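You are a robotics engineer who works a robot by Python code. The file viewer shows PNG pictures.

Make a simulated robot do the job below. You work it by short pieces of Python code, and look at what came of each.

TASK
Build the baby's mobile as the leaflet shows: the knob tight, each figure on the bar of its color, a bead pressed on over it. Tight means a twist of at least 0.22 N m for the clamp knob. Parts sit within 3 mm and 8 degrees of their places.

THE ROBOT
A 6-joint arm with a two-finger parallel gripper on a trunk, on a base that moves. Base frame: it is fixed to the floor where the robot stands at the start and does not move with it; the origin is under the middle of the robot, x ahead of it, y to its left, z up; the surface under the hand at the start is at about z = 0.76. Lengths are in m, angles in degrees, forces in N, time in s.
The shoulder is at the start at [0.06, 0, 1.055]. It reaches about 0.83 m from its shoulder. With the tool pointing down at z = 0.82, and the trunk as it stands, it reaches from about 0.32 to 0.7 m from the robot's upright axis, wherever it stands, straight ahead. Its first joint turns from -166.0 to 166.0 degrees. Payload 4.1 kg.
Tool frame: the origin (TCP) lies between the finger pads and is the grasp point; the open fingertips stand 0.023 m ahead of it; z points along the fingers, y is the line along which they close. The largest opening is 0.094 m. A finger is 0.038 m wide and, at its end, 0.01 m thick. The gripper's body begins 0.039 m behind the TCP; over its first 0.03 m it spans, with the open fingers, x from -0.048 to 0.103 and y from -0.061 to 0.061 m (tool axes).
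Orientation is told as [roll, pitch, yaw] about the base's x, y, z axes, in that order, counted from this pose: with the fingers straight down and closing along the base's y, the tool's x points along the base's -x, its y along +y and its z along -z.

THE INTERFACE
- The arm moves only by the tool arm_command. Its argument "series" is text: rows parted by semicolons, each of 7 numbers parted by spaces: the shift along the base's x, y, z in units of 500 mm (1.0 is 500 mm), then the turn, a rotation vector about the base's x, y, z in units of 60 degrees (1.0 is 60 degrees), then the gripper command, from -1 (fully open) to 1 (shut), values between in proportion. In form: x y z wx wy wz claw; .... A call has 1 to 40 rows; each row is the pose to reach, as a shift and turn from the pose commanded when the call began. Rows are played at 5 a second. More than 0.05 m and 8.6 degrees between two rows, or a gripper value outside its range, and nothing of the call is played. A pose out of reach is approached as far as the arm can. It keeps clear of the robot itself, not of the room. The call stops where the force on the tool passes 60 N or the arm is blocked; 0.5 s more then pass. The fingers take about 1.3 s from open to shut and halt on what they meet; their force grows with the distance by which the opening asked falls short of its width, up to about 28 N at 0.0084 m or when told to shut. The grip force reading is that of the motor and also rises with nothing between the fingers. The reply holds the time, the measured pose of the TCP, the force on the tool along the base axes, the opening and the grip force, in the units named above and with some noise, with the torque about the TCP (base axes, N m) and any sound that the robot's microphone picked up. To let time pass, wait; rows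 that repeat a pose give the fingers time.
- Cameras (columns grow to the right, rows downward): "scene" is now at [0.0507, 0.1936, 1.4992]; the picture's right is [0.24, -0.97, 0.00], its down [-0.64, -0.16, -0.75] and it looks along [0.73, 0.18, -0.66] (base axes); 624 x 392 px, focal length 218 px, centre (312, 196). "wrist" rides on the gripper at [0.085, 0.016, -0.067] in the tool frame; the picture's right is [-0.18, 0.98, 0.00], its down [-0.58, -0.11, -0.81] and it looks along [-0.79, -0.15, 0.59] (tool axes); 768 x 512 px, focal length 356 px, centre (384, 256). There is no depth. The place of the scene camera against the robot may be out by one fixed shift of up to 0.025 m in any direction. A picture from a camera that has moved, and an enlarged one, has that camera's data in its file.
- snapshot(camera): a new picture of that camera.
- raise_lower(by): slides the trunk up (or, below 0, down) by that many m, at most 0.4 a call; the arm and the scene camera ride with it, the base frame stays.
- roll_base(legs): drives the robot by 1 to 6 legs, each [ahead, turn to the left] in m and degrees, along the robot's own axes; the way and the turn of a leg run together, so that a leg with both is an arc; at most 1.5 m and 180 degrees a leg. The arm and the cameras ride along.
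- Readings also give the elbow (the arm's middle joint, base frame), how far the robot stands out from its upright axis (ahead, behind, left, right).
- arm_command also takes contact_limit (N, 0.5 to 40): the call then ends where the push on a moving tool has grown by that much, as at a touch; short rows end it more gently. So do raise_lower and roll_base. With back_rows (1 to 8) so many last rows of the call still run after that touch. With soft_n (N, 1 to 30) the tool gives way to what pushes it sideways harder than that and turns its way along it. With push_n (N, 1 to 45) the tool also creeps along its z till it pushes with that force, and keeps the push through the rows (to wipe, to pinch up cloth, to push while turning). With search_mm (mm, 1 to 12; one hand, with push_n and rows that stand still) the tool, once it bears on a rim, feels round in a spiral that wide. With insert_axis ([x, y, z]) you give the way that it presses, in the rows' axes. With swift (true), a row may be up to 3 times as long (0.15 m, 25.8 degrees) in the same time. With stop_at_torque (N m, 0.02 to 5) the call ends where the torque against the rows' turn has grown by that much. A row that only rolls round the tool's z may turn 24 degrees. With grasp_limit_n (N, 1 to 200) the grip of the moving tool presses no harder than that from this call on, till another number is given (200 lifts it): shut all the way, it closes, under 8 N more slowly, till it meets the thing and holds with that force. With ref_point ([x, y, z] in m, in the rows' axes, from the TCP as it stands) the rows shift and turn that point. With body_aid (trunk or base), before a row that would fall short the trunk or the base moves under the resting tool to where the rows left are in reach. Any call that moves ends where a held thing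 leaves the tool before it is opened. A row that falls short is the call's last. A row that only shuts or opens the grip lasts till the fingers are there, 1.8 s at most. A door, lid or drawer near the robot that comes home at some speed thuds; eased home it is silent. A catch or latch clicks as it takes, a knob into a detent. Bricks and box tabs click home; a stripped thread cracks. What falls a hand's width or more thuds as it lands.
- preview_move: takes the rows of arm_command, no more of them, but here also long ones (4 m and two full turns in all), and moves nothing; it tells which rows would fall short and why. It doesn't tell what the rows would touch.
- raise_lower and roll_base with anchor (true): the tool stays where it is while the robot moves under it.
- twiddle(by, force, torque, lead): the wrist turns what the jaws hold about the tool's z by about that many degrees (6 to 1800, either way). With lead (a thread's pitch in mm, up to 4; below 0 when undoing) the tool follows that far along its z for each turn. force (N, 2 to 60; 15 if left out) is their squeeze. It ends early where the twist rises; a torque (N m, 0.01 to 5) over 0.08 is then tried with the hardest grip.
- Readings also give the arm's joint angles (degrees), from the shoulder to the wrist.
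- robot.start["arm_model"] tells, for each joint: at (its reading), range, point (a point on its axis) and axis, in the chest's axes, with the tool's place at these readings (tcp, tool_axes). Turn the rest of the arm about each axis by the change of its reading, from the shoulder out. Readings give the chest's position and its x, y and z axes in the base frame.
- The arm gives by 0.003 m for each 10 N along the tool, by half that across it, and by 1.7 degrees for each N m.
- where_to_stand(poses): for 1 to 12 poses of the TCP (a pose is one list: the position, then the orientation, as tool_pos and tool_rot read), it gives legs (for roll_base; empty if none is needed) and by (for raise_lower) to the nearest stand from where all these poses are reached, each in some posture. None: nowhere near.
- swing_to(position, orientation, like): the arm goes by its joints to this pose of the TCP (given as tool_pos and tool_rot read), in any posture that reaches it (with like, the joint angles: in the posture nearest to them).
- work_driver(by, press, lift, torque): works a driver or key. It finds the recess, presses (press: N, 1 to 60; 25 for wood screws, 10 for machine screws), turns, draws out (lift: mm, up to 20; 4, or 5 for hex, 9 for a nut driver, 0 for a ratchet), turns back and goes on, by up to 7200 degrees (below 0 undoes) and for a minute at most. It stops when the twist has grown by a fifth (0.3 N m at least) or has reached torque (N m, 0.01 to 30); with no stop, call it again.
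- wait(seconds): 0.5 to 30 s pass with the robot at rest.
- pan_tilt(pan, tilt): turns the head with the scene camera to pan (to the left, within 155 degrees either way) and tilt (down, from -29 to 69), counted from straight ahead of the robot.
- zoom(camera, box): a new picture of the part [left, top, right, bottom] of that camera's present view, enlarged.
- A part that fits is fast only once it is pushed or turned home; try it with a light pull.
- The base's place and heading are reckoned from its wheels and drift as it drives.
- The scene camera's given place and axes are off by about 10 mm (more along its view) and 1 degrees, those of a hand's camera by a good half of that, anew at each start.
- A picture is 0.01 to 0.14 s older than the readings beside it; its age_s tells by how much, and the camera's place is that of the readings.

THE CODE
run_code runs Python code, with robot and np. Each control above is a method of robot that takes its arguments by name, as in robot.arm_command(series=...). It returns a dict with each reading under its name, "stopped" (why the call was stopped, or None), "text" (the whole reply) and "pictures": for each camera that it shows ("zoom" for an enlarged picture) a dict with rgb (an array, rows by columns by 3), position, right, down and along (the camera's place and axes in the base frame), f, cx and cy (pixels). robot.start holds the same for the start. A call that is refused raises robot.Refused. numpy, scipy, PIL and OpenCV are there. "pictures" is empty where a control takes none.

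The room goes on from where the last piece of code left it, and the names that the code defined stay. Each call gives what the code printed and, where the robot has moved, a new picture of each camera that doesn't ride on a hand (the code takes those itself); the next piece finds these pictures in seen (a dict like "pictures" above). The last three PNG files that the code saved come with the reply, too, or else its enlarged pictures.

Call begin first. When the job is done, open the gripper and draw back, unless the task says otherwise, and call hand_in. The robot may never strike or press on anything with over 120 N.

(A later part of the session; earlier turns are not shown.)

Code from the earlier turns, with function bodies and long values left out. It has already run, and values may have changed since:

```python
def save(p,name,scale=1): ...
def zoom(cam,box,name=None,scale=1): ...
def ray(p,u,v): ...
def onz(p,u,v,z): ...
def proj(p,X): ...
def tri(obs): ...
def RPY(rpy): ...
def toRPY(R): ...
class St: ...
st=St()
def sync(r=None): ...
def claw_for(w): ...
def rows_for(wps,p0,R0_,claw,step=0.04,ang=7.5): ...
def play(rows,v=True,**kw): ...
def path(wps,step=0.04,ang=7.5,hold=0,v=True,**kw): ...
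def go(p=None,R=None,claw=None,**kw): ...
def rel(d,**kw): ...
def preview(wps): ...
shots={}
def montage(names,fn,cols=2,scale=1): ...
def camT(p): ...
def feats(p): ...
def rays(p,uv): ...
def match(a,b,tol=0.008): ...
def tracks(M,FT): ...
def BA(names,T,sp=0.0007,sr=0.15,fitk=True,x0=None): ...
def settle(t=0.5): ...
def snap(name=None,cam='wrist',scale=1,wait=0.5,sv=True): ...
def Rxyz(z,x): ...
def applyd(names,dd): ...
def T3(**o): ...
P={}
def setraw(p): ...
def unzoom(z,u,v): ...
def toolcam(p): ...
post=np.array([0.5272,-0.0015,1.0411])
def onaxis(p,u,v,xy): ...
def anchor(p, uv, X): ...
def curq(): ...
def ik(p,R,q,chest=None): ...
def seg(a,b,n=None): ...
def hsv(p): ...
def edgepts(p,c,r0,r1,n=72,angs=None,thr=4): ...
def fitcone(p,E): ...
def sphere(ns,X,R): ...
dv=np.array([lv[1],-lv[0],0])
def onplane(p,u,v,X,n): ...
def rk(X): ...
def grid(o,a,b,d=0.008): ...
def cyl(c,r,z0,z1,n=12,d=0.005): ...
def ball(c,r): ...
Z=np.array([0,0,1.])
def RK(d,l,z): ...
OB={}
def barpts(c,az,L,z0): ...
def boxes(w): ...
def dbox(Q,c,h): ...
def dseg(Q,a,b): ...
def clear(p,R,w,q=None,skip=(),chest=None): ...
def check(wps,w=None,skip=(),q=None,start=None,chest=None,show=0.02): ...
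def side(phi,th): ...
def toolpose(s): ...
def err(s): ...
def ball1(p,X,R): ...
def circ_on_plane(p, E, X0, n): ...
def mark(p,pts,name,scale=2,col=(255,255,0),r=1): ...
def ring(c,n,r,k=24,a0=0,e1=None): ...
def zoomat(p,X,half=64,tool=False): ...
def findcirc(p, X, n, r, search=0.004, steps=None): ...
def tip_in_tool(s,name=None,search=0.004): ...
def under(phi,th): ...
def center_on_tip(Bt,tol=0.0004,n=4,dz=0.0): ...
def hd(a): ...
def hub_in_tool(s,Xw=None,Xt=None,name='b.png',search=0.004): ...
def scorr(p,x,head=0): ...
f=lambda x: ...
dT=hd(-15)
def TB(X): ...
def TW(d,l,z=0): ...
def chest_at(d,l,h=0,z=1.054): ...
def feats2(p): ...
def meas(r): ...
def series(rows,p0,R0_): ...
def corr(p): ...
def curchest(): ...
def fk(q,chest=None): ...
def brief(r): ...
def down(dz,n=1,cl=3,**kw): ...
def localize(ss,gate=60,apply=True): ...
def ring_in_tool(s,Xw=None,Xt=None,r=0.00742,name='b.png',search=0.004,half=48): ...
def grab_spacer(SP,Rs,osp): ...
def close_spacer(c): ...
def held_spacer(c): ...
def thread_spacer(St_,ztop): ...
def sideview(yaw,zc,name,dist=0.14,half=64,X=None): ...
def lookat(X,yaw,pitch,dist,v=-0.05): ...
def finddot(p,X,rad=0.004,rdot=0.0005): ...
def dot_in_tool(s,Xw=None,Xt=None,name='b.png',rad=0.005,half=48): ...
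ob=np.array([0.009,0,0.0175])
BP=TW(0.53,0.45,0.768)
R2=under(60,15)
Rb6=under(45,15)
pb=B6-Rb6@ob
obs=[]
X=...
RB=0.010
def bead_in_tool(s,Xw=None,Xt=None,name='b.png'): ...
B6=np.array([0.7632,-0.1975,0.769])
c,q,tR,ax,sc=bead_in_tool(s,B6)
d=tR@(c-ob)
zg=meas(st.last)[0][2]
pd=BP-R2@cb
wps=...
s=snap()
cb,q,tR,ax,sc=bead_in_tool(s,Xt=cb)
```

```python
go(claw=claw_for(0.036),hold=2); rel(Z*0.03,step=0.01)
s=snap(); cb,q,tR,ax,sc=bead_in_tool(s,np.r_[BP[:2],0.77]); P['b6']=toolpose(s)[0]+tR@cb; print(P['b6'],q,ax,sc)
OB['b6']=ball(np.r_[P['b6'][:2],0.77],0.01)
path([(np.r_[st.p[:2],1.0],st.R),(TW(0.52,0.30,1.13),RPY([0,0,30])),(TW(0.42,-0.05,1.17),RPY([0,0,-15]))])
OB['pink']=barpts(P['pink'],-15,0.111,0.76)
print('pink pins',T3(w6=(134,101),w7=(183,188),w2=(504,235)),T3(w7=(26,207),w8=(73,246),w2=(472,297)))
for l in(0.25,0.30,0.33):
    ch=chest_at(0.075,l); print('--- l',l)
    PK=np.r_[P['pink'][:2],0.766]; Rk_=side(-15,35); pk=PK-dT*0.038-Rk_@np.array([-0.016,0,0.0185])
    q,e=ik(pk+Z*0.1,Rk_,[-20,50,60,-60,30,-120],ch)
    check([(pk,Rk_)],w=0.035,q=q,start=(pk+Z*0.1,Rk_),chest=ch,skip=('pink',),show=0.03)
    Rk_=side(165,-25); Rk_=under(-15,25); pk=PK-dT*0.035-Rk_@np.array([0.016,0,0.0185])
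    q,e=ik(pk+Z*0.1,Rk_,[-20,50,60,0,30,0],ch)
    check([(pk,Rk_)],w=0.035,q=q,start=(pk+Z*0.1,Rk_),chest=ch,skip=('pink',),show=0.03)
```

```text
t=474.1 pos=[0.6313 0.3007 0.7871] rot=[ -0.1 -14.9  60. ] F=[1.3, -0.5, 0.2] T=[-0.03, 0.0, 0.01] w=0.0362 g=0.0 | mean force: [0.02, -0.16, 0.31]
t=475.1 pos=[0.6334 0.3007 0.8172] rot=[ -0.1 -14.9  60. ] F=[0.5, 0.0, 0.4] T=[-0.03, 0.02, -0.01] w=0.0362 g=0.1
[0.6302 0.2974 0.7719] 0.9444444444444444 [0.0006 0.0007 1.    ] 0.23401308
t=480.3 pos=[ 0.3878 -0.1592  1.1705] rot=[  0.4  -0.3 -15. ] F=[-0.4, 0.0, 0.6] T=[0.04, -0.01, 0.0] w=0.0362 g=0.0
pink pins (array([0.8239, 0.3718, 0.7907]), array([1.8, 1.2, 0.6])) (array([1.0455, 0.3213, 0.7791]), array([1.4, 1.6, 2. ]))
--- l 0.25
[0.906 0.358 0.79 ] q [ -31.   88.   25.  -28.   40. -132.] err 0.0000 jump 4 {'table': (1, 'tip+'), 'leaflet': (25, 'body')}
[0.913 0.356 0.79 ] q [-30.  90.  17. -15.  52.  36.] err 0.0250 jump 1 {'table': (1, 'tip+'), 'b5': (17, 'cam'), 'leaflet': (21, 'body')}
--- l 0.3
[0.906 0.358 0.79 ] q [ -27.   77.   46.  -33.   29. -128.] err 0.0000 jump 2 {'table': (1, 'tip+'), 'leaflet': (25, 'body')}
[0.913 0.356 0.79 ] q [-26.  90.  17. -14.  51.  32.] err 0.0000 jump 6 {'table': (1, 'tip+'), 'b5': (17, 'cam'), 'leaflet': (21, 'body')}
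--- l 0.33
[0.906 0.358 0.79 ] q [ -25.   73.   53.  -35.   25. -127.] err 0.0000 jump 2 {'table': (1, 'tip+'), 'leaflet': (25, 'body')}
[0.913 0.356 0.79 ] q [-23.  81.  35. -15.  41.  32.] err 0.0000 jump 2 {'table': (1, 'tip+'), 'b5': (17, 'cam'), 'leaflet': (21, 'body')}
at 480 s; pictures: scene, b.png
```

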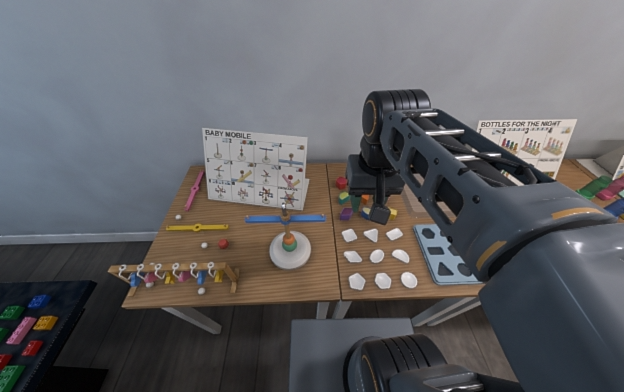

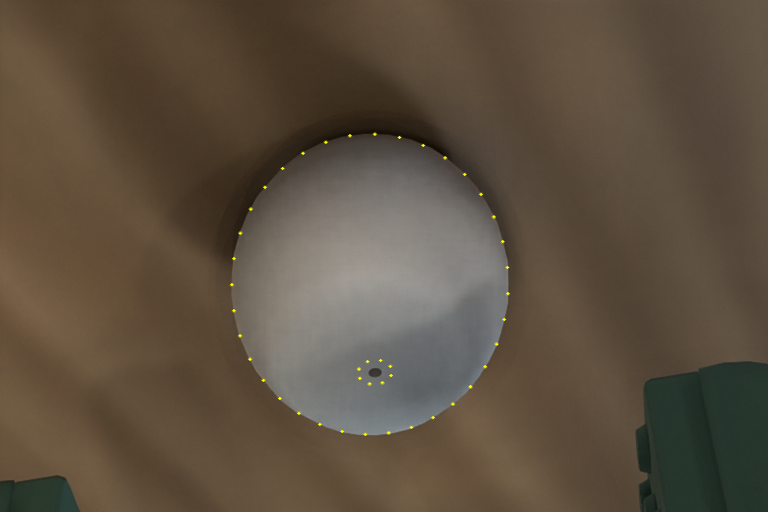

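```python
c=TB(curchest()[0]); h=np.degrees(np.arctan2(*(curchest()[1][:,0])[1::-1]))+15; print(c,h)
r=robot.roll_base(legs=[[-0.20,0],[0,75-h],[0.405,0],[0,-75],[0.07,0]]);st.last=r;sync(r);print(brief(r))
c=TB(curchest()[0]); h=np.degrees(np.arctan2(*(curchest()[1][:,0])[1::-1]))+15; print(c,h)
go(TW(0.50,0.30,1.14),RPY([0,10,-15]),claw=-1); l1=snap('l1')
go(TW(0.56,0.42,1.08),RPY([0,20,10])); l2=snap('l2')
localize([l1],apply=False);localize([l2],apply=False);localize([l1,l2])
c=TB(curchest()[0]); h=np.degrees(np.arctan2(*(curchest()[1][:,0])[1::-1]))+15; print(c,h)
```

```text
[ 0.076 -0.082  1.054] -0.5512400694962718
t=491.4 pos=[0.4621 0.2382 1.1701] rot=[  0.3  -0.3 -14. ] F=[-0.5, 0.4, 0.4] T=[-0.02, 0.0, -0.01] w=0.0362 g=0.0
[0.046 0.316 1.053] 0.2980202280766626
t=492.7 pos=[0.5609 0.1578 1.1411] rot=[ -0.2  10.3 -14.8] F=[-1.5, 0.5, 0.1] T=[-0.03, 0.03, 0.0] w=0.094 g=0.1
t=494.4 pos=[0.6452 0.2586 1.0852] rot=[ 0.  20.2  9.9] F=[-0.3, 0.1, -0.4] T=[0.01, -0.02, 0.02] w=0.094 g=0.1
localize 292 220 shift mm [ 2.9 12.4] deg 0.72
localize 232 171 shift mm [ 2.  12.8] deg 0.68
localize 524 385 shift mm [ 2.9 12.1] deg 0.68
[0.046 0.323 1.054] 0.9749976007348291
at 495 s; pictures: scene, l1.png, l2.png
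```

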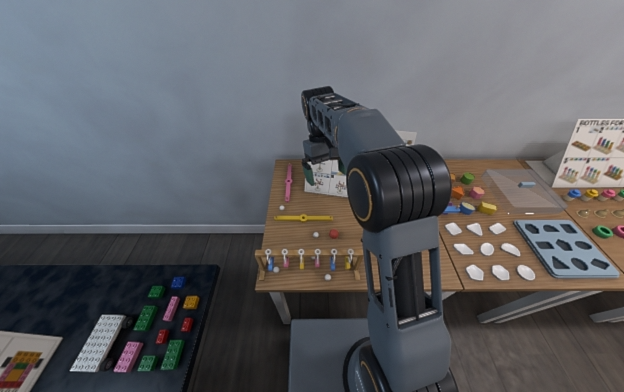

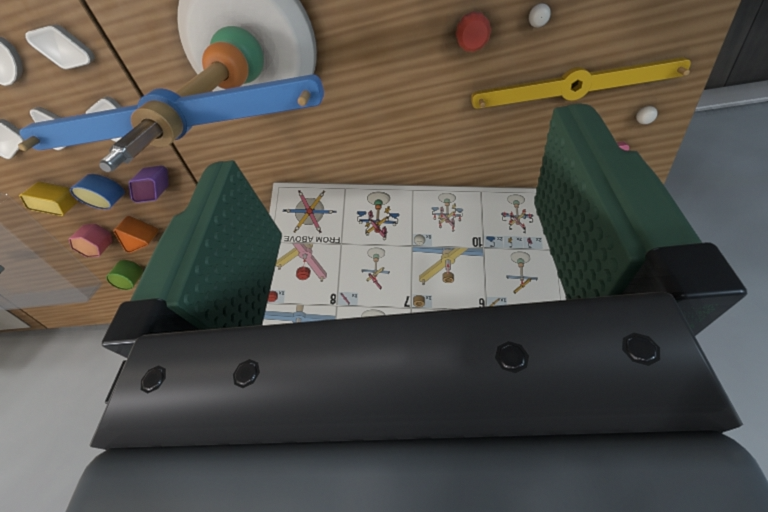

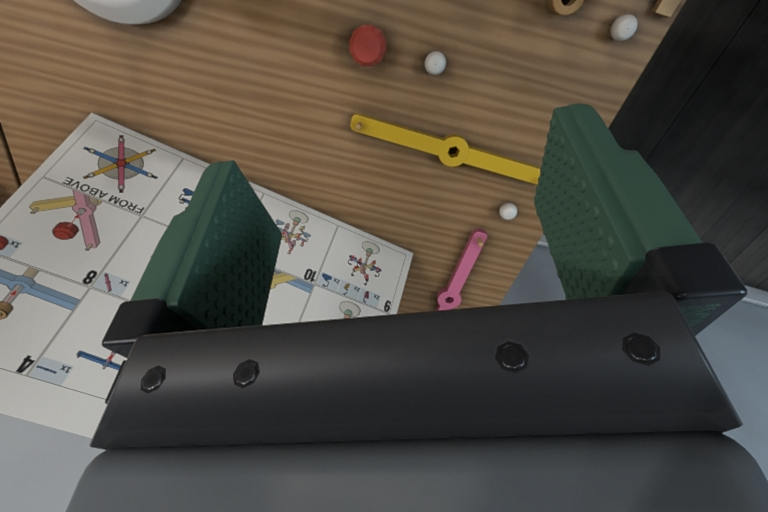

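```python
for th in(35,42):
    Rk_=side(-15,th); pk=PK-dT*0.038-Rk_@np.array([-0.016,0,0.0185])
    q,e=ik(pk+Z*0.1,Rk_,[-20,50,60,-60,30,-120])
    check([(pk,Rk_)],w=0.035,q=q,start=(pk+Z*0.1,Rk_),skip=('pink',),show=0.03)
HY=np.r_[P['yellow'][:2],0.772]; Ry=RPY([0,0,82-180]); py=np.r_[HY[:2],0.7845]-hd(82)*0.042
wps=[(TW(0.58,0.46,1.03),RPY([0,0,-40]),claw_for(0.04)),(py+hd(82)*0.05+Z*0.2,Ry),(py+hd(82)*0.05+Z*0.11,Ry)]
check(wps+[(py+Z*0.04,Ry),(py,Ry)],w=0.04,skip=('yellow',),show=0.03)
path(wps); s=snap('y1'); z=zoomat(s,HY,64); shots['yz1']=z; save(z,'b.png')
```

```text
[0.906 0.358 0.79 ] q [ -23.   83.   35.  -26.   33. -138.] err 0.0000 jump 2 {'table': (1, 'tip+'), 'leaflet': (25, 'body')}
[0.903 0.359 0.79 ] q [ -24.   78.   46.  -46.   23. -118.] err 0.0000 jump 2 {'table': (1, 'tip+')}
[0.679 0.294 1.03 ] q [-15.  27.  88.   0.  65.  41.] err 0.0000 jump 4 {}
[0.723 0.337 0.984] q [-19.  38.  78.   0.  64. 103.] err 0.0000 jump 4 {}
[0.723 0.337 0.894] q [-19.  46.  81.   0.  53. 103.] err 0.0000 jump 2 {}
[0.716 0.287 0.824] q [-14.  52.  83.   0.  44.  98.] err 0.0000 jump 2 {}
[0.716 0.287 0.784] q [-14.  57.  82.   0.  41.  98.] err 0.0000 jump 2 {'table': (1, 'tip+')}
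t=499.1 pos=[0.7193 0.3346 0.8918] rot=[ -0.1   0.1 -98.2] F=[0.2, 1.1, -0.4] T=[0.01, -0.02, 0.01] w=0.0402 g=0.1
at 500 s; pictures: scene, y1.png, b.png
```

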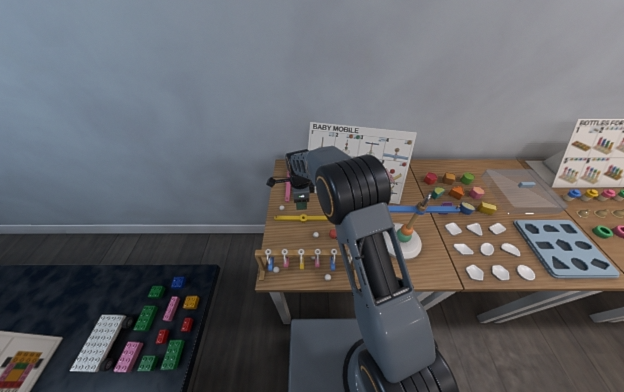

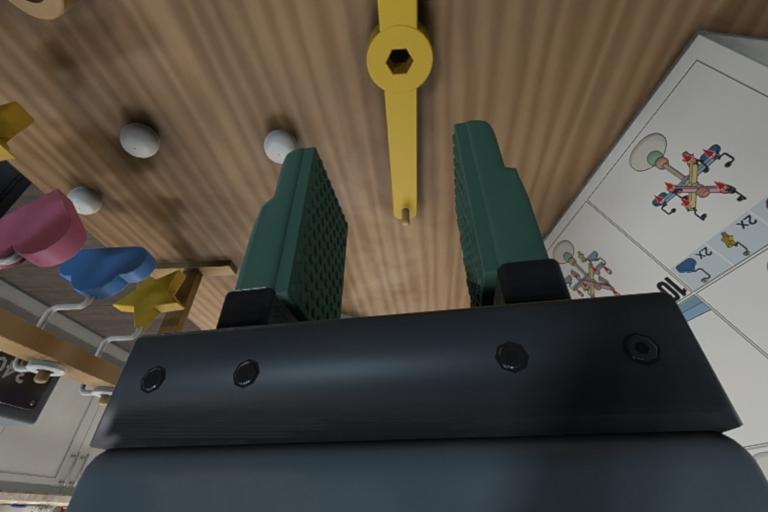

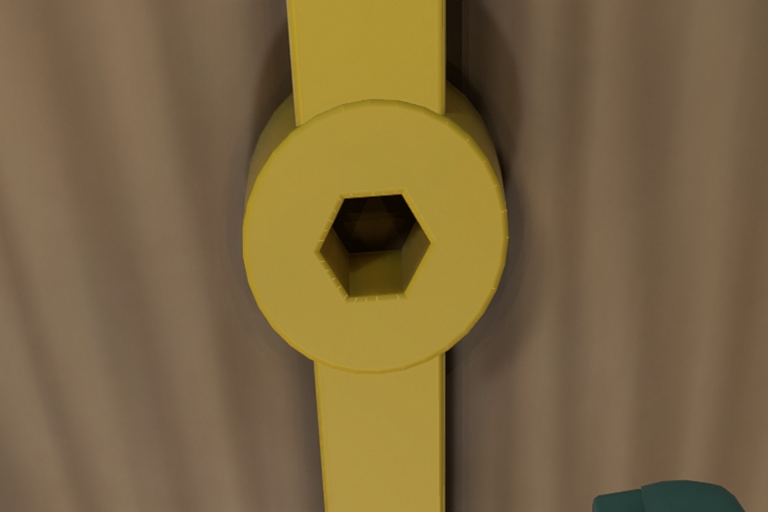

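```python
Q=np.array([onz(z,*uv,0.772) for uv in[(345,197),(402,194),(430,243),(404,294),(348,297),(320,251)]]);HY=Q.mean(0);print(HY,np.linalg.norm(Q-HY,axis=1).mean()*1e3,np.degrees(np.arctan2(*(Q-HY)[:,1::-1].T)).round(1))
hs=[]
for uvs in([(287,2),(324,510)],[(446,2),(445,510)]):
    Q=np.array([onz(z,*uv,0.771) for uv in uvs]);hs.append(np.degrees(np.arctan2(*(Q[0]-Q[-1])[1::-1])))
print(hs); hy=np.mean(hs)
Ry=RPY([0,0,hy-180]); py=np.r_[HY[:2],0.7845]-hd(hy)*0.042
go(py+Z*0.04,Ry,claw=claw_for(0.035),step=0.02); go(py+Z*0.008,step=0.008)
s=snap(); c,r,sc,tR,z=hub_in_tool(s,HY); print(c*1e3,r,sc)
d=tR@(c-[0.042,0.0003,0]); assert np.hypot(d[0],d[1])<0.005
rel([d[0],d[1],-0.003],v=False)
down(0.003,4,cl=2.5); rel(Z*0.001,v=False)
go(claw=claw_for(0.024),hold=1); go(claw=1,grasp_limit_n=200,hold=3)
s=snap(); tp,_=toolpose(s);print(tp); c,r,sc,tR,z=hub_in_tool(s,HY); print(c*1e3,r)
rel(Z*0.03,step=0.008)
s=snap('a'); c2,r,sc,tR,z=hub_in_tool(s,Xt=c); print(c2*1e3,r)
```

```text
[0.7209 0.3286 0.772 ] 7.111078068310741 [ 104.2   44.8  -14.8  -74.8 -136.2  165.4]
[np.float64(75.13522513014408), np.float64(75.26821374143204)]
t=501.2 pos=[0.7095 0.2865 0.8249] rot=[  -0.1    0.2 -105.1] F=[-0.5, 0.4, -0.6] T=[-0.02, 0.02, -0.01] w=0.0402 g=0.0
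t=502.7 pos=[0.7103 0.2865 0.7912] rot=[   0.1    0.1 -104.5] F=[-1.0, 1.4, 0.3] T=[0.0, -0.02, 0.01] w=0.0366 g=0.1
[43.6767  0.5953 19.9426] 0.01696331671878086 3.5099308
[0.7089 0.2884 0.7865] err [-2.1 -1.2  0. ] [-0.9, 0.0, 0.2] [0.03, 0.01, -0.02] 0.0396 
[0.7102 0.2883 0.7836] err [-0.8 -1.3  0.1] [0.4, -0.2, 0.9] [0.0, 0.0, -0.01] 0.0392 
[0.7113 0.2886 0.7831] err [0. 0. 0.] [0.6, -0.9, 0.4] [0.01, 0.0, -0.04] 0.0352 STOP
0.0, -0.04] w=0.0352 g=0.0 | stopped in row 1: the force on the tool changed by as much as was asked; the commanded pose now lies on the row's line, as far along as the tool got
t=509.4 pos=[0.7092 0.2888 0.7831] rot=[   0.1    0.  -104.5] F=[0.1, -0.8, 0.0] T=[-0.03, 0.0, -0.03] w=0.0259 g=0.0 | mean force: [0.04, 0.06, 0.21]
t=510.6 pos=[0.7092 0.2889 0.7831] rot=[   0.     0.  -104.5] F=[0.3, 0.5, 1.3] T=[0.02, -0.03, -0.01] w=0.017 g=27.5 | mean force: [0.02, -0.33, 0.05]
[0.7094 0.2894 0.7833]
[41.8113  0.483  11.315 ] 0.016929834311670274
t=512.2 pos=[0.7105 0.2895 0.8128] rot=[   0.1    0.  -104.5] F=[-0.8, 0.8, -0.3] T=[-0.06, 0.01, 0.0] w=0.017 g=27.7
[41.8895  0.4917 11.315 ] 0.016930403507236805
at 513 s; pictures: scene, a.png, b.png
```

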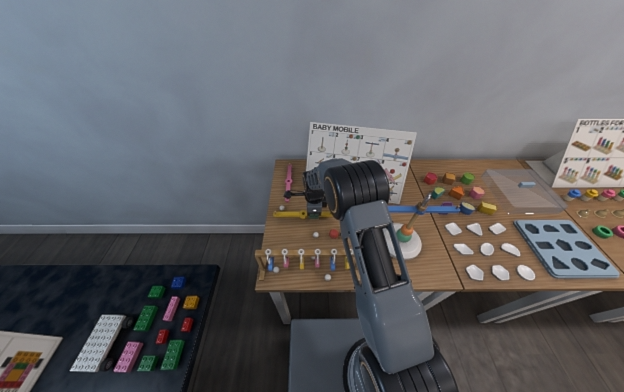

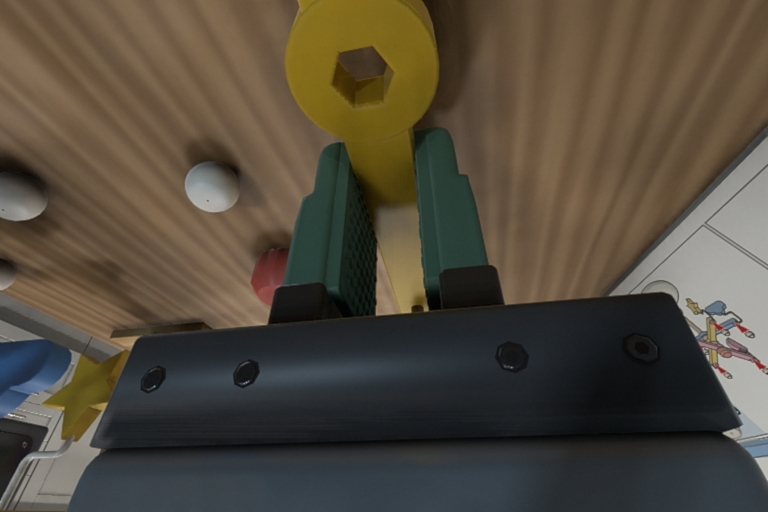

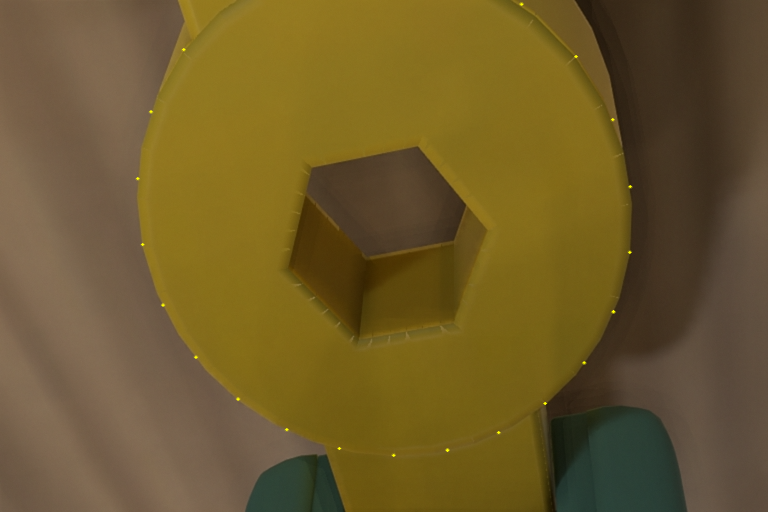

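```python
del OB['yellow']; Ht=c2+[0.00005,0,0]
Rp=RPY([0,0,-45])
wps=[(np.r_[st.p[:2]-[0.02,0],1.11],Ry),([0.62,0.14,1.11],RPY([0,0,-75])),(post+Z*0.055-Rp@Ht,Rp)]
check(wps+[(np.r_[post[:2],0.9995]-Rp@Ht,Rp)])
path(wps,step=0.03)
go(post+Z*0.017-Rp@Ht,step=0.008)
s=snap('a'); z=toolcam(zoomat(s,Ht,80,True)); tp,tR=toolpose(s); mark(z,ring(tR.T@(post-tp),np.array([0,0,1.]),0.003),'b.png',1);print(err(s))
```

```text
[0.691 0.289 1.11 ] q [-14.  26.  76.   0.  78. 105.] err 0.0000 jump 2 {}
[0.62 0.14 1.11] q [ 5. 17. 89.  0. 74. 56.] err 0.0000 jump 5 {}
[ 0.557 -0.032  1.107] q [27. 22. 81.  0. 76.  4.] err 0.0000 jump 4 {}
[ 0.557 -0.032  1.011] q [27. 27. 91.  0. 62.  4.] err 0.0000 jump 2 {'spM1': (10, 'tip+'), 'post': (13, 'body'), 'blueM': (17, 'tip-')}
t=517.8 pos=[ 0.5542 -0.0327  1.1078] rot=[  0.2  -0.1 -45.6] F=[-0.3, -0.6, -0.9] T=[-0.02, 0.02, -0.01] w=0.017 g=27.8
t=519.1 pos=[ 0.555  -0.0324  1.0682] rot=[  0.2  -0.1 -45. ] F=[-0.1, 0.0, -0.2] T=[-0.03, 0.02, 0.0] w=0.017 g=28.6
[-1.92 -1.35 -0.27  0.04 -0.15 -0.1 ]
at 520 s; pictures: scene, a.png, b.png
```

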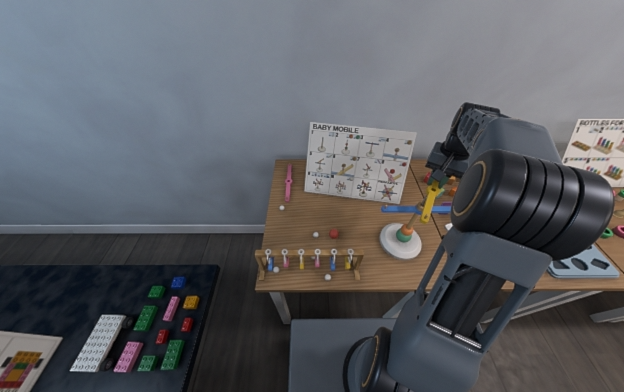

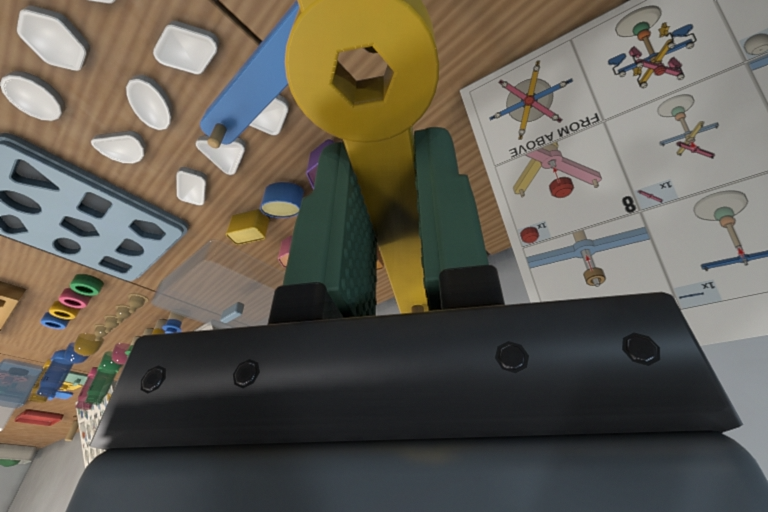

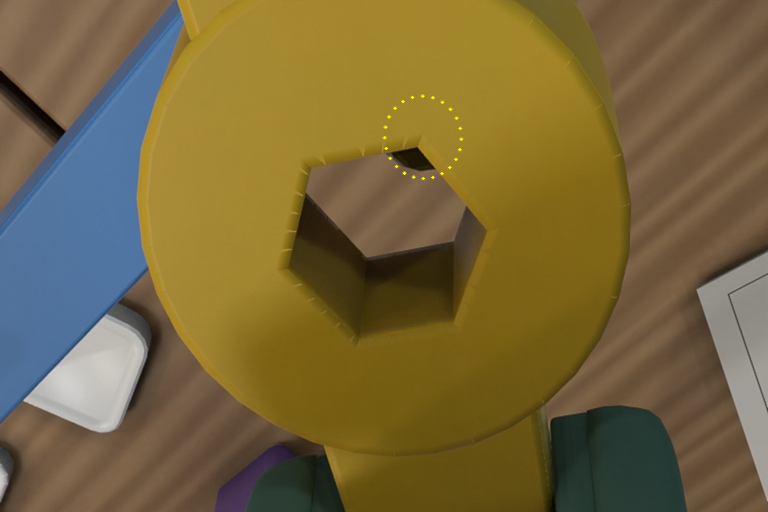

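```python
st.p=st.p+np.array([-0.0017,-0.0013,0])
go(post+Z*0.015-Rp@Ht,v=False)
def thread_bar(Ht,ztop):
    if not down(0.005,3): return
    print(center_on_tip(Ht,tol=0.0005,n=4))
    if not down(0.004,3,cl=5): return
    zt=(st.p+st.R@Ht)[2]; n=int(np.ceil((zt-ztop-0.004)/0.009))
    if n>0 and not down((zt-ztop-0.004)/n,n,cl=5): return
    down(0.004,3,cl=4)
thread_bar(Ht,0.9995)
s=snap('a'); tp,tR=toolpose(s); print('hub top',tp+tR@Ht)
```

```text
[ 0.5571 -0.0305  1.0624] err [ 0.6  1.  -0. ] [0.0, 0.5, 0.1] [-0.02, 0.01, 0.01] 0.017 
[ 0.5572 -0.0302  1.0594] err [0.7 1.3 2. ] [-0.9, -0.3, -0.1] [-0.02, -0.04, 0.0] 0.017 
[ 0.5581 -0.0313  1.052 ] err [ 1.6  0.2 -0.4] [-0.3, -0.3, -1.3] [-0.01, -0.03, 0.0] 0.017 
tip off [-0.69 -0.53  0.1 ] 2.97 4.16
tip off [ 0.17 -0.59  0.53] 2.94 4.08
tip off [ 0.17 -0.64  0.54] 2.94 4.14
tip off [-0.7  -0.63  0.28] 2.97 4.34
False
[ 0.5562 -0.0321  1.049 ] err [0.4 1.1 0.6] [-0.3, 0.9, -0.6] [0.03, -0.02, 0.04] 0.017 
[ 0.5575 -0.0311  1.0471] err [0. 0. 0.] [0.5, 3.0, -1.2] [0.0, -0.03, -0.1] 0.017 STOP
0.03, -0.1] w=0.017 g=27.6 | stopped in row 1: the force on the tool changed by as much as was asked; the commanded pose now lies on the row's line, as far along as the tool got
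hub top [ 0.5276 -0.0015  1.0359]
at 528 s; pictures: scene, b.png, a.png
```

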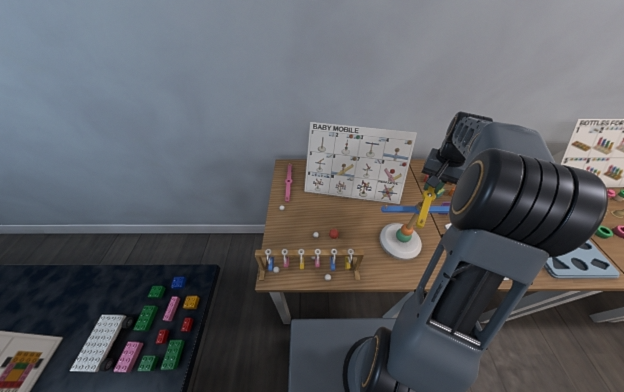

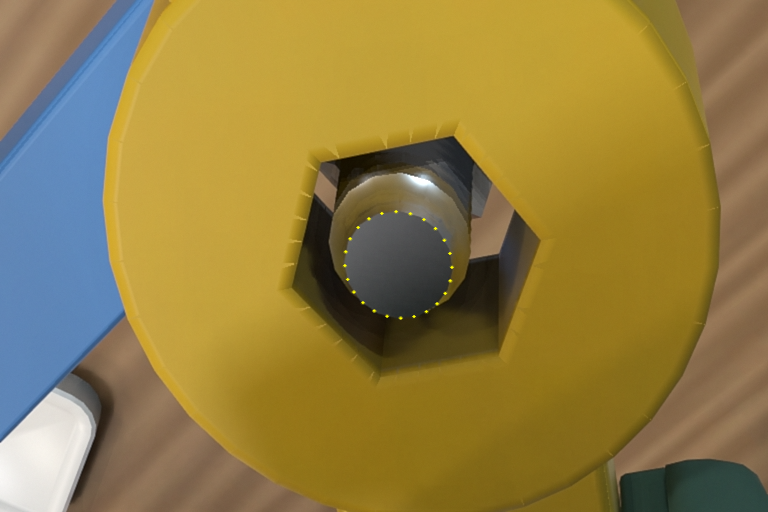

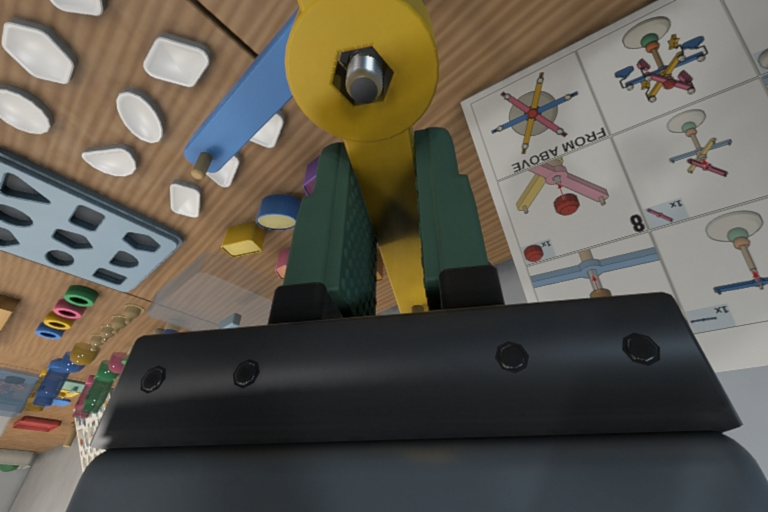

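```python
def slide(zstop,Xt,step=0.006,cl=6,gain=0.0002,maxn=14):
    # lower the held point Xt to zstop, giving way sideways; ends at a stop near zstop
    for i in range(maxn):
        F=st.TR@np.array(st.last['contact_force']); sh=np.where(np.abs(F[:2])>1.0,F[:2]*gain,0)
        zt=(st.p+st.R@Xt)[2]; dz=step if zt-zstop>step+0.003 else 0.004
        r=rel([sh[0],sh[1],-dz],contact_limit=cl if dz==step else 4,v=False); pm,Rm=meas(r); zt=(pm+Rm@Xt)[2]
        print((pm+Rm@Xt),r['contact_force'],r['wrist_torque'],'STOP' if r['stopped'] else '')
        if r['stopped'] and zt<zstop+0.003: return True
        if zt<zstop-0.004: return False
    return False
print(slide(0.9995,Ht))
s=snap('a'); tp,tR=toolpose(s); print('hub top',tp+tR@Ht,brief(st.last))
```

```text
[ 0.5278 -0.0002  1.0294] [-0.8, 1.6, -1.1] [-0.01, 0.0, 0.0] 
[ 0.5259 -0.0012  1.0244] [0.5, -0.8, -0.3] [-0.03, -0.02, -0.01] 
[ 0.5269 -0.0004  1.0181] [2.7, 0.7, -1.0] [-0.03, -0.03, -0.04] 
[ 0.5263 -0.001   1.0123] [-0.8, -1.1, 0.1] [-0.03, 0.02, 0.06] 
[ 0.5288 -0.0013  1.0068] [0.1, -0.4, 0.4] [-0.02, -0.02, 0.03] 
[ 0.5279 -0.0002  1.0009] [-0.5, -0.2, -0.4] [0.0, 0.02, 0.02] 
[0.5276 0.0007 1.0003] [0.5, -1.2, 0.6] [0.01, 0.03, -0.01] STOP
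True
hub top [0.5276 0.0006 1.    ] t=533.5 pos=[ 0.5569 -0.0294  1.0116] rot=[  0.1   0.  -45.1] F=[-0.4, 0.3, 0.4] T=[0.03, 0.0, -0.01] w=0.017 g=27.9 | mean force: [-0.24, 0.17, 0.36]
at 534 s; pictures: scene, a.png
```

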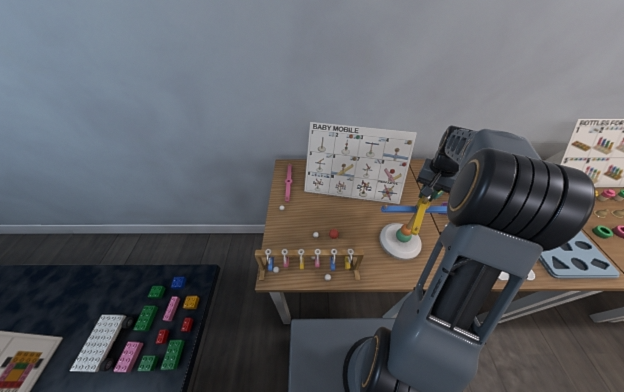

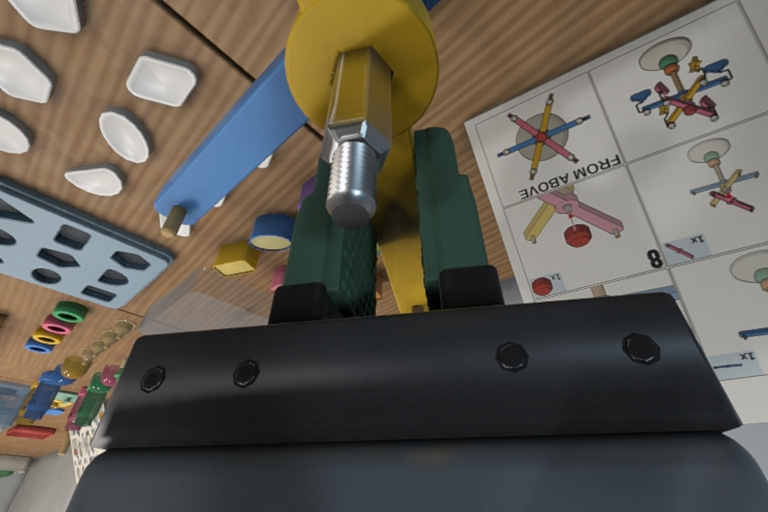

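```python
go(claw=claw_for(0.035),hold=2)
rel(Z*0.03-hd(135)*0.004,step=0.01); rel(Z*0.05+hd(135)*0.03,step=0.02)
OB['yellowM']=barpts(post,135,0.111,0.9878)
s=snap('a'); c,r,sc,tR=tip_in_tool(s,'b.png'); tp,_=toolpose(s); print(tp+tR@c,r,sc,err(s))
SP1=np.r_[P['sp1'][:2],0.768]; osp=np.array([-0.014,0,0.0186])
for phi in(165,150):
    Rs=side(phi,48); ps=SP1-Rs@osp; Rp=side(-110,48)
    check([(TW(0.52,0.35,1.11),RPY([0,0,-25])),(ps+dv*0.05+Z*0.2,side(phi,30)),(ps+dv*0.04+Z*0.12,Rs),(ps+dv*0.02+Z*0.04,Rs),(ps+Z*0.012,Rs),(ps,Rs),(ps+dv*0.04+Z*0.1,Rs),(TW(0.53,0.40,1.10),side(-140,48)),(post+Z*0.05-Rp@osp,Rp),(np.r_[post[:2],1.008]-Rp@osp,Rp)],w=0.042,skip=('sp1',),show=0.02)
```

```text
t=534.7 pos=[ 0.5569 -0.0293  1.0115] rot=[  0.1   0.  -45.1] F=[-0.5, -0.4, 0.6] T=[-0.02, -0.02, 0.02] w=0.0348 g=0.0 | mean force: [-0.02, -0.1, 0.2]
t=536.0 pos=[ 0.5605 -0.0355  1.0395] rot=[  0.1   0.  -45.1] F=[0.3, 0.3, -0.1] T=[0.0, -0.02, 0.01] w=0.0348 g=0.0
t=537.0 pos=[ 0.5394 -0.0139  1.091 ] rot=[  0.1  -0.1 -45.1] F=[0.5, -0.1, -0.2] T=[0.01, -0.03, 0.0] w=0.0348 g=0.1
[ 0.5282 -0.0019  1.0411] 0.0029571374909059403 4.3429394 [ 0.57 -2.36 -0.67  0.04  0.03 -0.  ]
[0.593 0.203 1.11 ] q [-3.  9. 99.  0. 72. 14.] err 0.0000 jump 2 {}
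[0.63  0.402 0.991] q [-24.  39.  79.  12.  89.  22.] err 0.0000 jump 2 {}
[0.621 0.405 0.911] q [-23.  55.  72.  18.  98.  19.] err 0.0000 jump 3 {}
[0.601 0.41  0.831] q [-24.  62.  75.  18.  89.  17.] err 0.0000 jump 2 {'fig4': (19, 'tip-')}
[0.582 0.415 0.803] q [-24.  63.  79.  19.  84.  16.] err 0.0000 jump 2 {'fig4': (11, 'tip-'), 'table': (13, 'tip+'), 'fig5': (13, 'tip+'), 'fig6': (14, 'fin+')}
[0.582 0.415 0.791] q [-24.  65.  78.  19.  83.  15.] err 0.0000 jump 2 {'table': (1, 'tip+'), 'fig4': (11, 'tip-'), 'fig6': (14, 'fin+'), 'fig5': (16, 'tip+'), 'b2': (18, 'fin+')}
[0.621 0.405 0.891] q [-23.  57.  71.  17.  97.  18.] err 0.0000 jump 2 {'fig4': (11, 'tip-'), 'fig5': (14, 'tip+'), 'table': (14, 'tip+'), 'fig6': (15, 'tip+')}
[0.615 0.249 1.1  ] q [-19.  33.  75. -27. 111. -35.] err 0.0000 jump 4 {}
[0.529 0.003 1.114] q [  8.  12. 104. -52.  71. -71.] err 0.0000 jump 3 {}
[0.529 0.003 1.031] q [  8.  19. 110. -56.  63. -59.] err 0.0000 jump 2 {'yellowM': (2, 'tip+'), 'post': (14, 'tip-'), 'spM1': (16, 'tip+')}
[0.593 0.203 1.11 ] q [-3.  9. 99.  0. 72. 14.] err 0.0000 jump 2 {}
[0.63  0.401 0.991] q [-22.  37.  83.  18.  85.  32.] err 0.0000 jump 2 {}
[0.62  0.403 0.911] q [-20.  52.  78.  26.  92.  27.] err 0.0000 jump 3 {}
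[0.601 0.409 0.831] q [-20.  59.  81.  26.  83.  23.] err 0.0000 jump 2 {'fig5': (14, 'tip-')}
[0.581 0.414 0.803] q [-21.  60.  84.  27.  78.  21.] err 0.0000 jump 2 {'fig5': (10, 'tip-'), 'fig6': (11, 'tip+'), 'fig4': (11, 'fin-'), 'table': (13, 'tip+')}
[0.581 0.414 0.791] q [-21.  62.  83.  27.  78.  20.] err 0.0000 jump 2 {'table': (1, 'tip+'), 'fig4': (11, 'fin-'), 'fig5': (13, 'tip-'), 'fig6': (17, 'tip+')}
[0.62  0.403 0.891] q [-20.  54.  77.  26.  91.  26.] err 0.0000 jump 2 {'fig5': (9, 'tip-'), 'fig4': (13, 'fin-'), 'fig6': (13, 'tip+'), 'table': (14, 'tip+')}
[0.615 0.249 1.1  ] q [-19.  33.  75. -27. 111. -35.] err 0.0000 jump 4 {}
[0.529 0.003 1.114] q [  8.  12. 104. -52.  71. -71.] err 0.0000 jump 3 {}
[0.529 0.003 1.031] q [  8.  19. 110. -56.  63. -59.] err 0.0000 jump 2 {'yellowM': (2, 'tip+'), 'post': (14, 'tip-'), 'spM1': (16, 'tip+')}
at 537 s; pictures: scene, a.png, b.png
```

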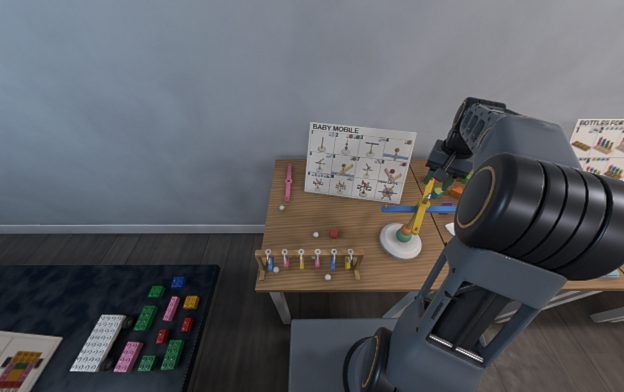

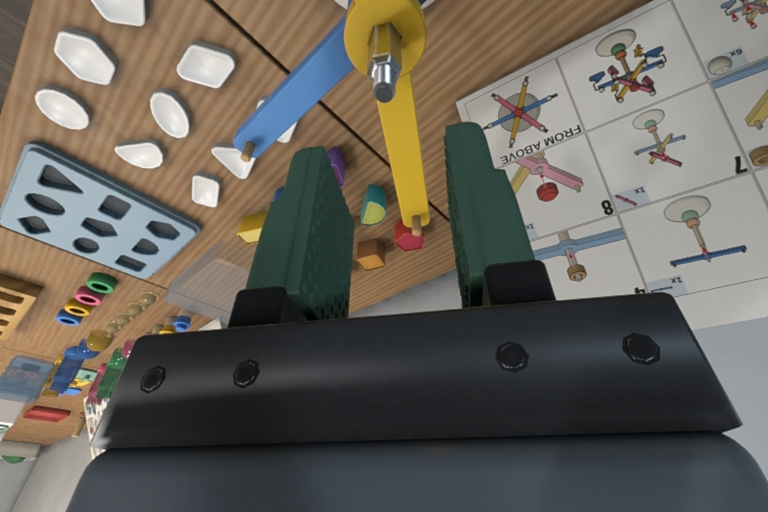

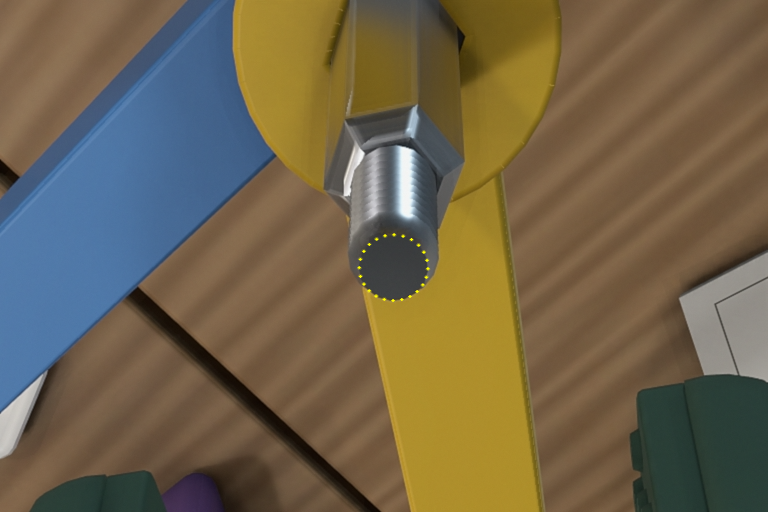

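```python
post=np.array([0.5278,-0.0016,1.0411])
Rs=side(165,48); ps=SP1-Rs@osp
path([(st.p+Z*0.03,st.R,claw_for(0.042)),(TW(0.52,0.35,1.11),RPY([0,0,-25])),(ps+dv*0.05+Z*0.2,side(165,30)),(ps+dv*0.04+Z*0.12,Rs)])
go(ps+dv*0.02+Z*0.04,step=0.015)
def ring_in_tool(s,Xw=None,Xt=None,r=0.00736,name='b.png',search=0.004,half=48):
    tp,tR=toolpose(s); X=tR.T@(Xw-tp) if Xt is None else Xt; up=tR.T@Z
    z=toolcam(zoomat(s,X,half,True)); c,rr,sc=findcirc(z,X,up,r,search)
    if name: mark(z,ring(c,up,rr),name,1)
    return c,rr,sc,tR,z
s=snap('a'); c,rr,sc,tR,z=ring_in_tool(s,SP1+Z*0.008); X=toolpose(s)[0]+tR@c; print(X,rr,sc,err(s))
```

```text
t=541.1 pos=[0.6225 0.3998 0.9103] rot=[ -0.7  48.1 -15.2] F=[-0.2, 0.7, -1.1] T=[-0.02, -0.01, 0.0] w=0.0421 g=0.0
t=542.6 pos=[0.5996 0.4089 0.8299] rot=[ -0.8  48.  -15.3] F=[-1.0, 1.1, -0.2] T=[0.03, -0.01, -0.02] w=0.0421 g=0.1
[0.5777 0.4144 0.776 ] 0.007318855985766691 6.347426 [-1.07 -1.6  -1.13 -0.43  0.16  0.27]
at 543 s; pictures: scene, a.png, b.png
```

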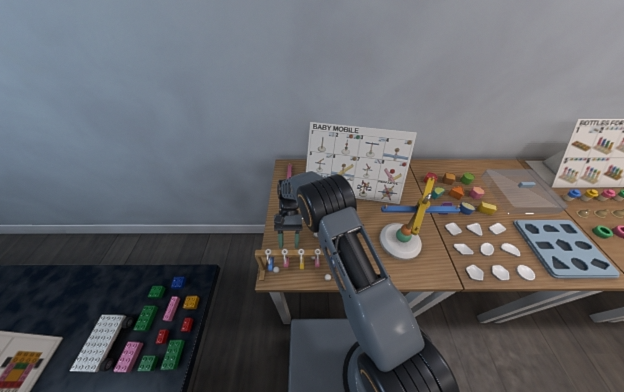

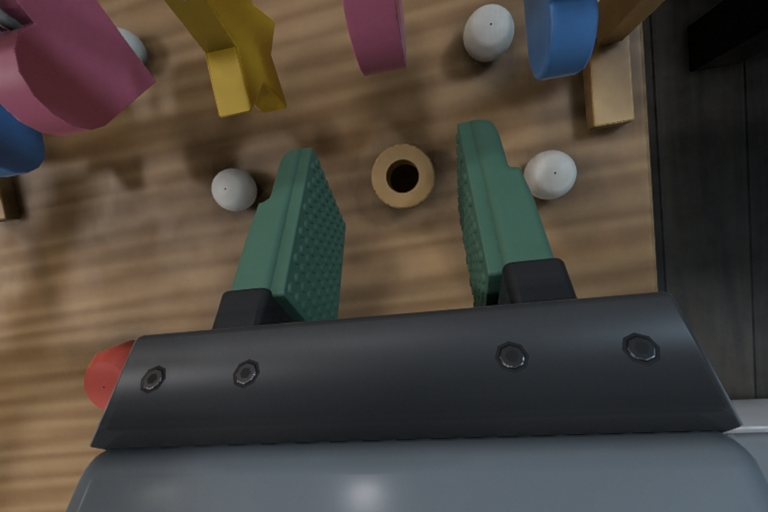

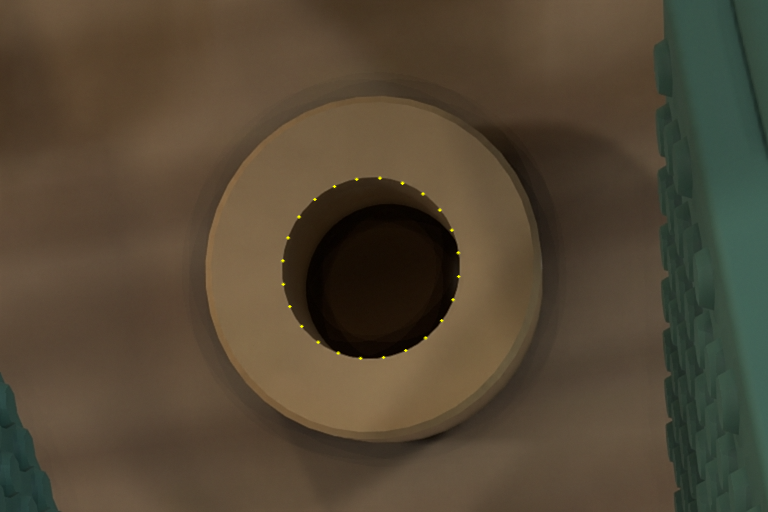

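```python
def retrim(s,g=0.8):
    p,R=toolpose(s); st.p=st.p+g*(p-st.p); st.R=R
retrim(s)
SP1=np.r_[X[:2],0.768]; ps=SP1-Rs@osp
go(ps+Z*0.014,Rs,step=0.008)
for i in range(2):
    s=snap(); c,rr,sc,tR,z=ring_in_tool(s,SP1+Z*0.008); d=tR@(c-osp)-Z*0.008; print('off',d*1e3,rr,sc)
    assert abs(rr-0.00736)<0.0003
    if i==0: rel([d[0]*0.8,d[1]*0.8,-0.006],v=False)
rel([d[0]*0.6,d[1]*0.6,-0.003],v=False)
down(0.003,4,cl=2.5)
s=snap(); c,rr,sc,tR,z=ring_in_tool(s,SP1+Z*0.008); d=tR@(c-osp)-Z*0.008; print('off',d*1e3,rr,sc)
assert np.linalg.norm(d)<0.003
rel(Z*0.001,v=False)
go(claw=claw_for(0.034),hold=1); go(claw=1,grasp_limit_n=18,hold=3)
s=snap(); c,rr,sc,tR,z=ring_in_tool(s,SP1+Z*0.008); print(c*1e3,rr)
rel(Z*0.008+dv*0.003,step=0.005); rel(Z*0.03+dv*0.02,step=0.01)
s=snap('a'); St_,rr,sc,tR,z=ring_in_tool(s,Xt=c); up=tR.T@Z
mark(z,ring(St_,up,rr)+ring(St_-up*0.016,up,rr),'b.png',1); print(St_*1e3,rr)
```

```text
t=544.3 pos=[0.5823 0.4114 0.8042] rot=[ -0.1  48.1 -15.2] F=[-0.3, -0.9, -0.5] T=[-0.01, 0.03, -0.02] w=0.0421 g=0.1
off [ -0.559    0.4226 -14.1623] 0.00736 4.6258426
off [-0.8523 -0.5639 -8.5552] 0.007326121303702665 4.5946293
[0.5814 0.4126 0.7917] err [ 0.4 -0.6 -1.1] [0.5, -0.3, -0.3] [0.02, -0.01, -0.06] 0.0421 
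[0.5832 0.4136 0.7886] err [ 2.2  0.4 -1.2] [0.3, 0.5, 0.3] [-0.04, 0.04, -0.03] 0.0421 
[0.5833 0.4137 0.7886] err [0. 0. 0.] [0.3, 0.6, 0.6] [-0.02, 0.02, -0.02] 0.0421 STOP
2, -0.02] w=0.0421 g=0.0 | stopped in row 1: the force on the tool changed by as much as was asked; the commanded pose now lies on the row's line, as far along as the tool got
off [-0.2452  0.1136  1.7543] 0.007297642636186043 4.9508824
t=550.3 pos=[0.5818 0.4133 0.7901] rot=[ -0.1  48.1 -15.3] F=[0.5, 0.4, -0.5] T=[0.02, 0.0, -0.02] w=0.0337 g=0.0 | mean force: [-0.31, -0.02, 0.07]
t=551.9 pos=[0.5819 0.4135 0.79  ] rot=[ -0.1  48.1 -15.3] F=[-0.3, 0.2, 0.5] T=[0.03, -0.02, 0.0] w=0.0271 g=15.7 | mean force: [-0.06, -0.13, 0.14]
[-7.9683  0.4406 13.3507] 0.00736
t=553.2 pos=[0.585  0.4122 0.7983] rot=[ -0.1  48.1 -15.3] F=[-0.3, 0.7, 0.2] T=[0.01, 0.03, -0.03] w=0.0271 g=16.0
t=554.4 pos=[0.6046 0.408  0.83  ] rot=[ -0.2  48.1 -15.3] F=[-0.5, 0.0, -0.4] T=[0.03, -0.01, -0.02] w=0.0271 g=15.9
[-7.9621  0.4708 13.3576] 0.00736
at 555 s; pictures: scene, a.png, b.png
```

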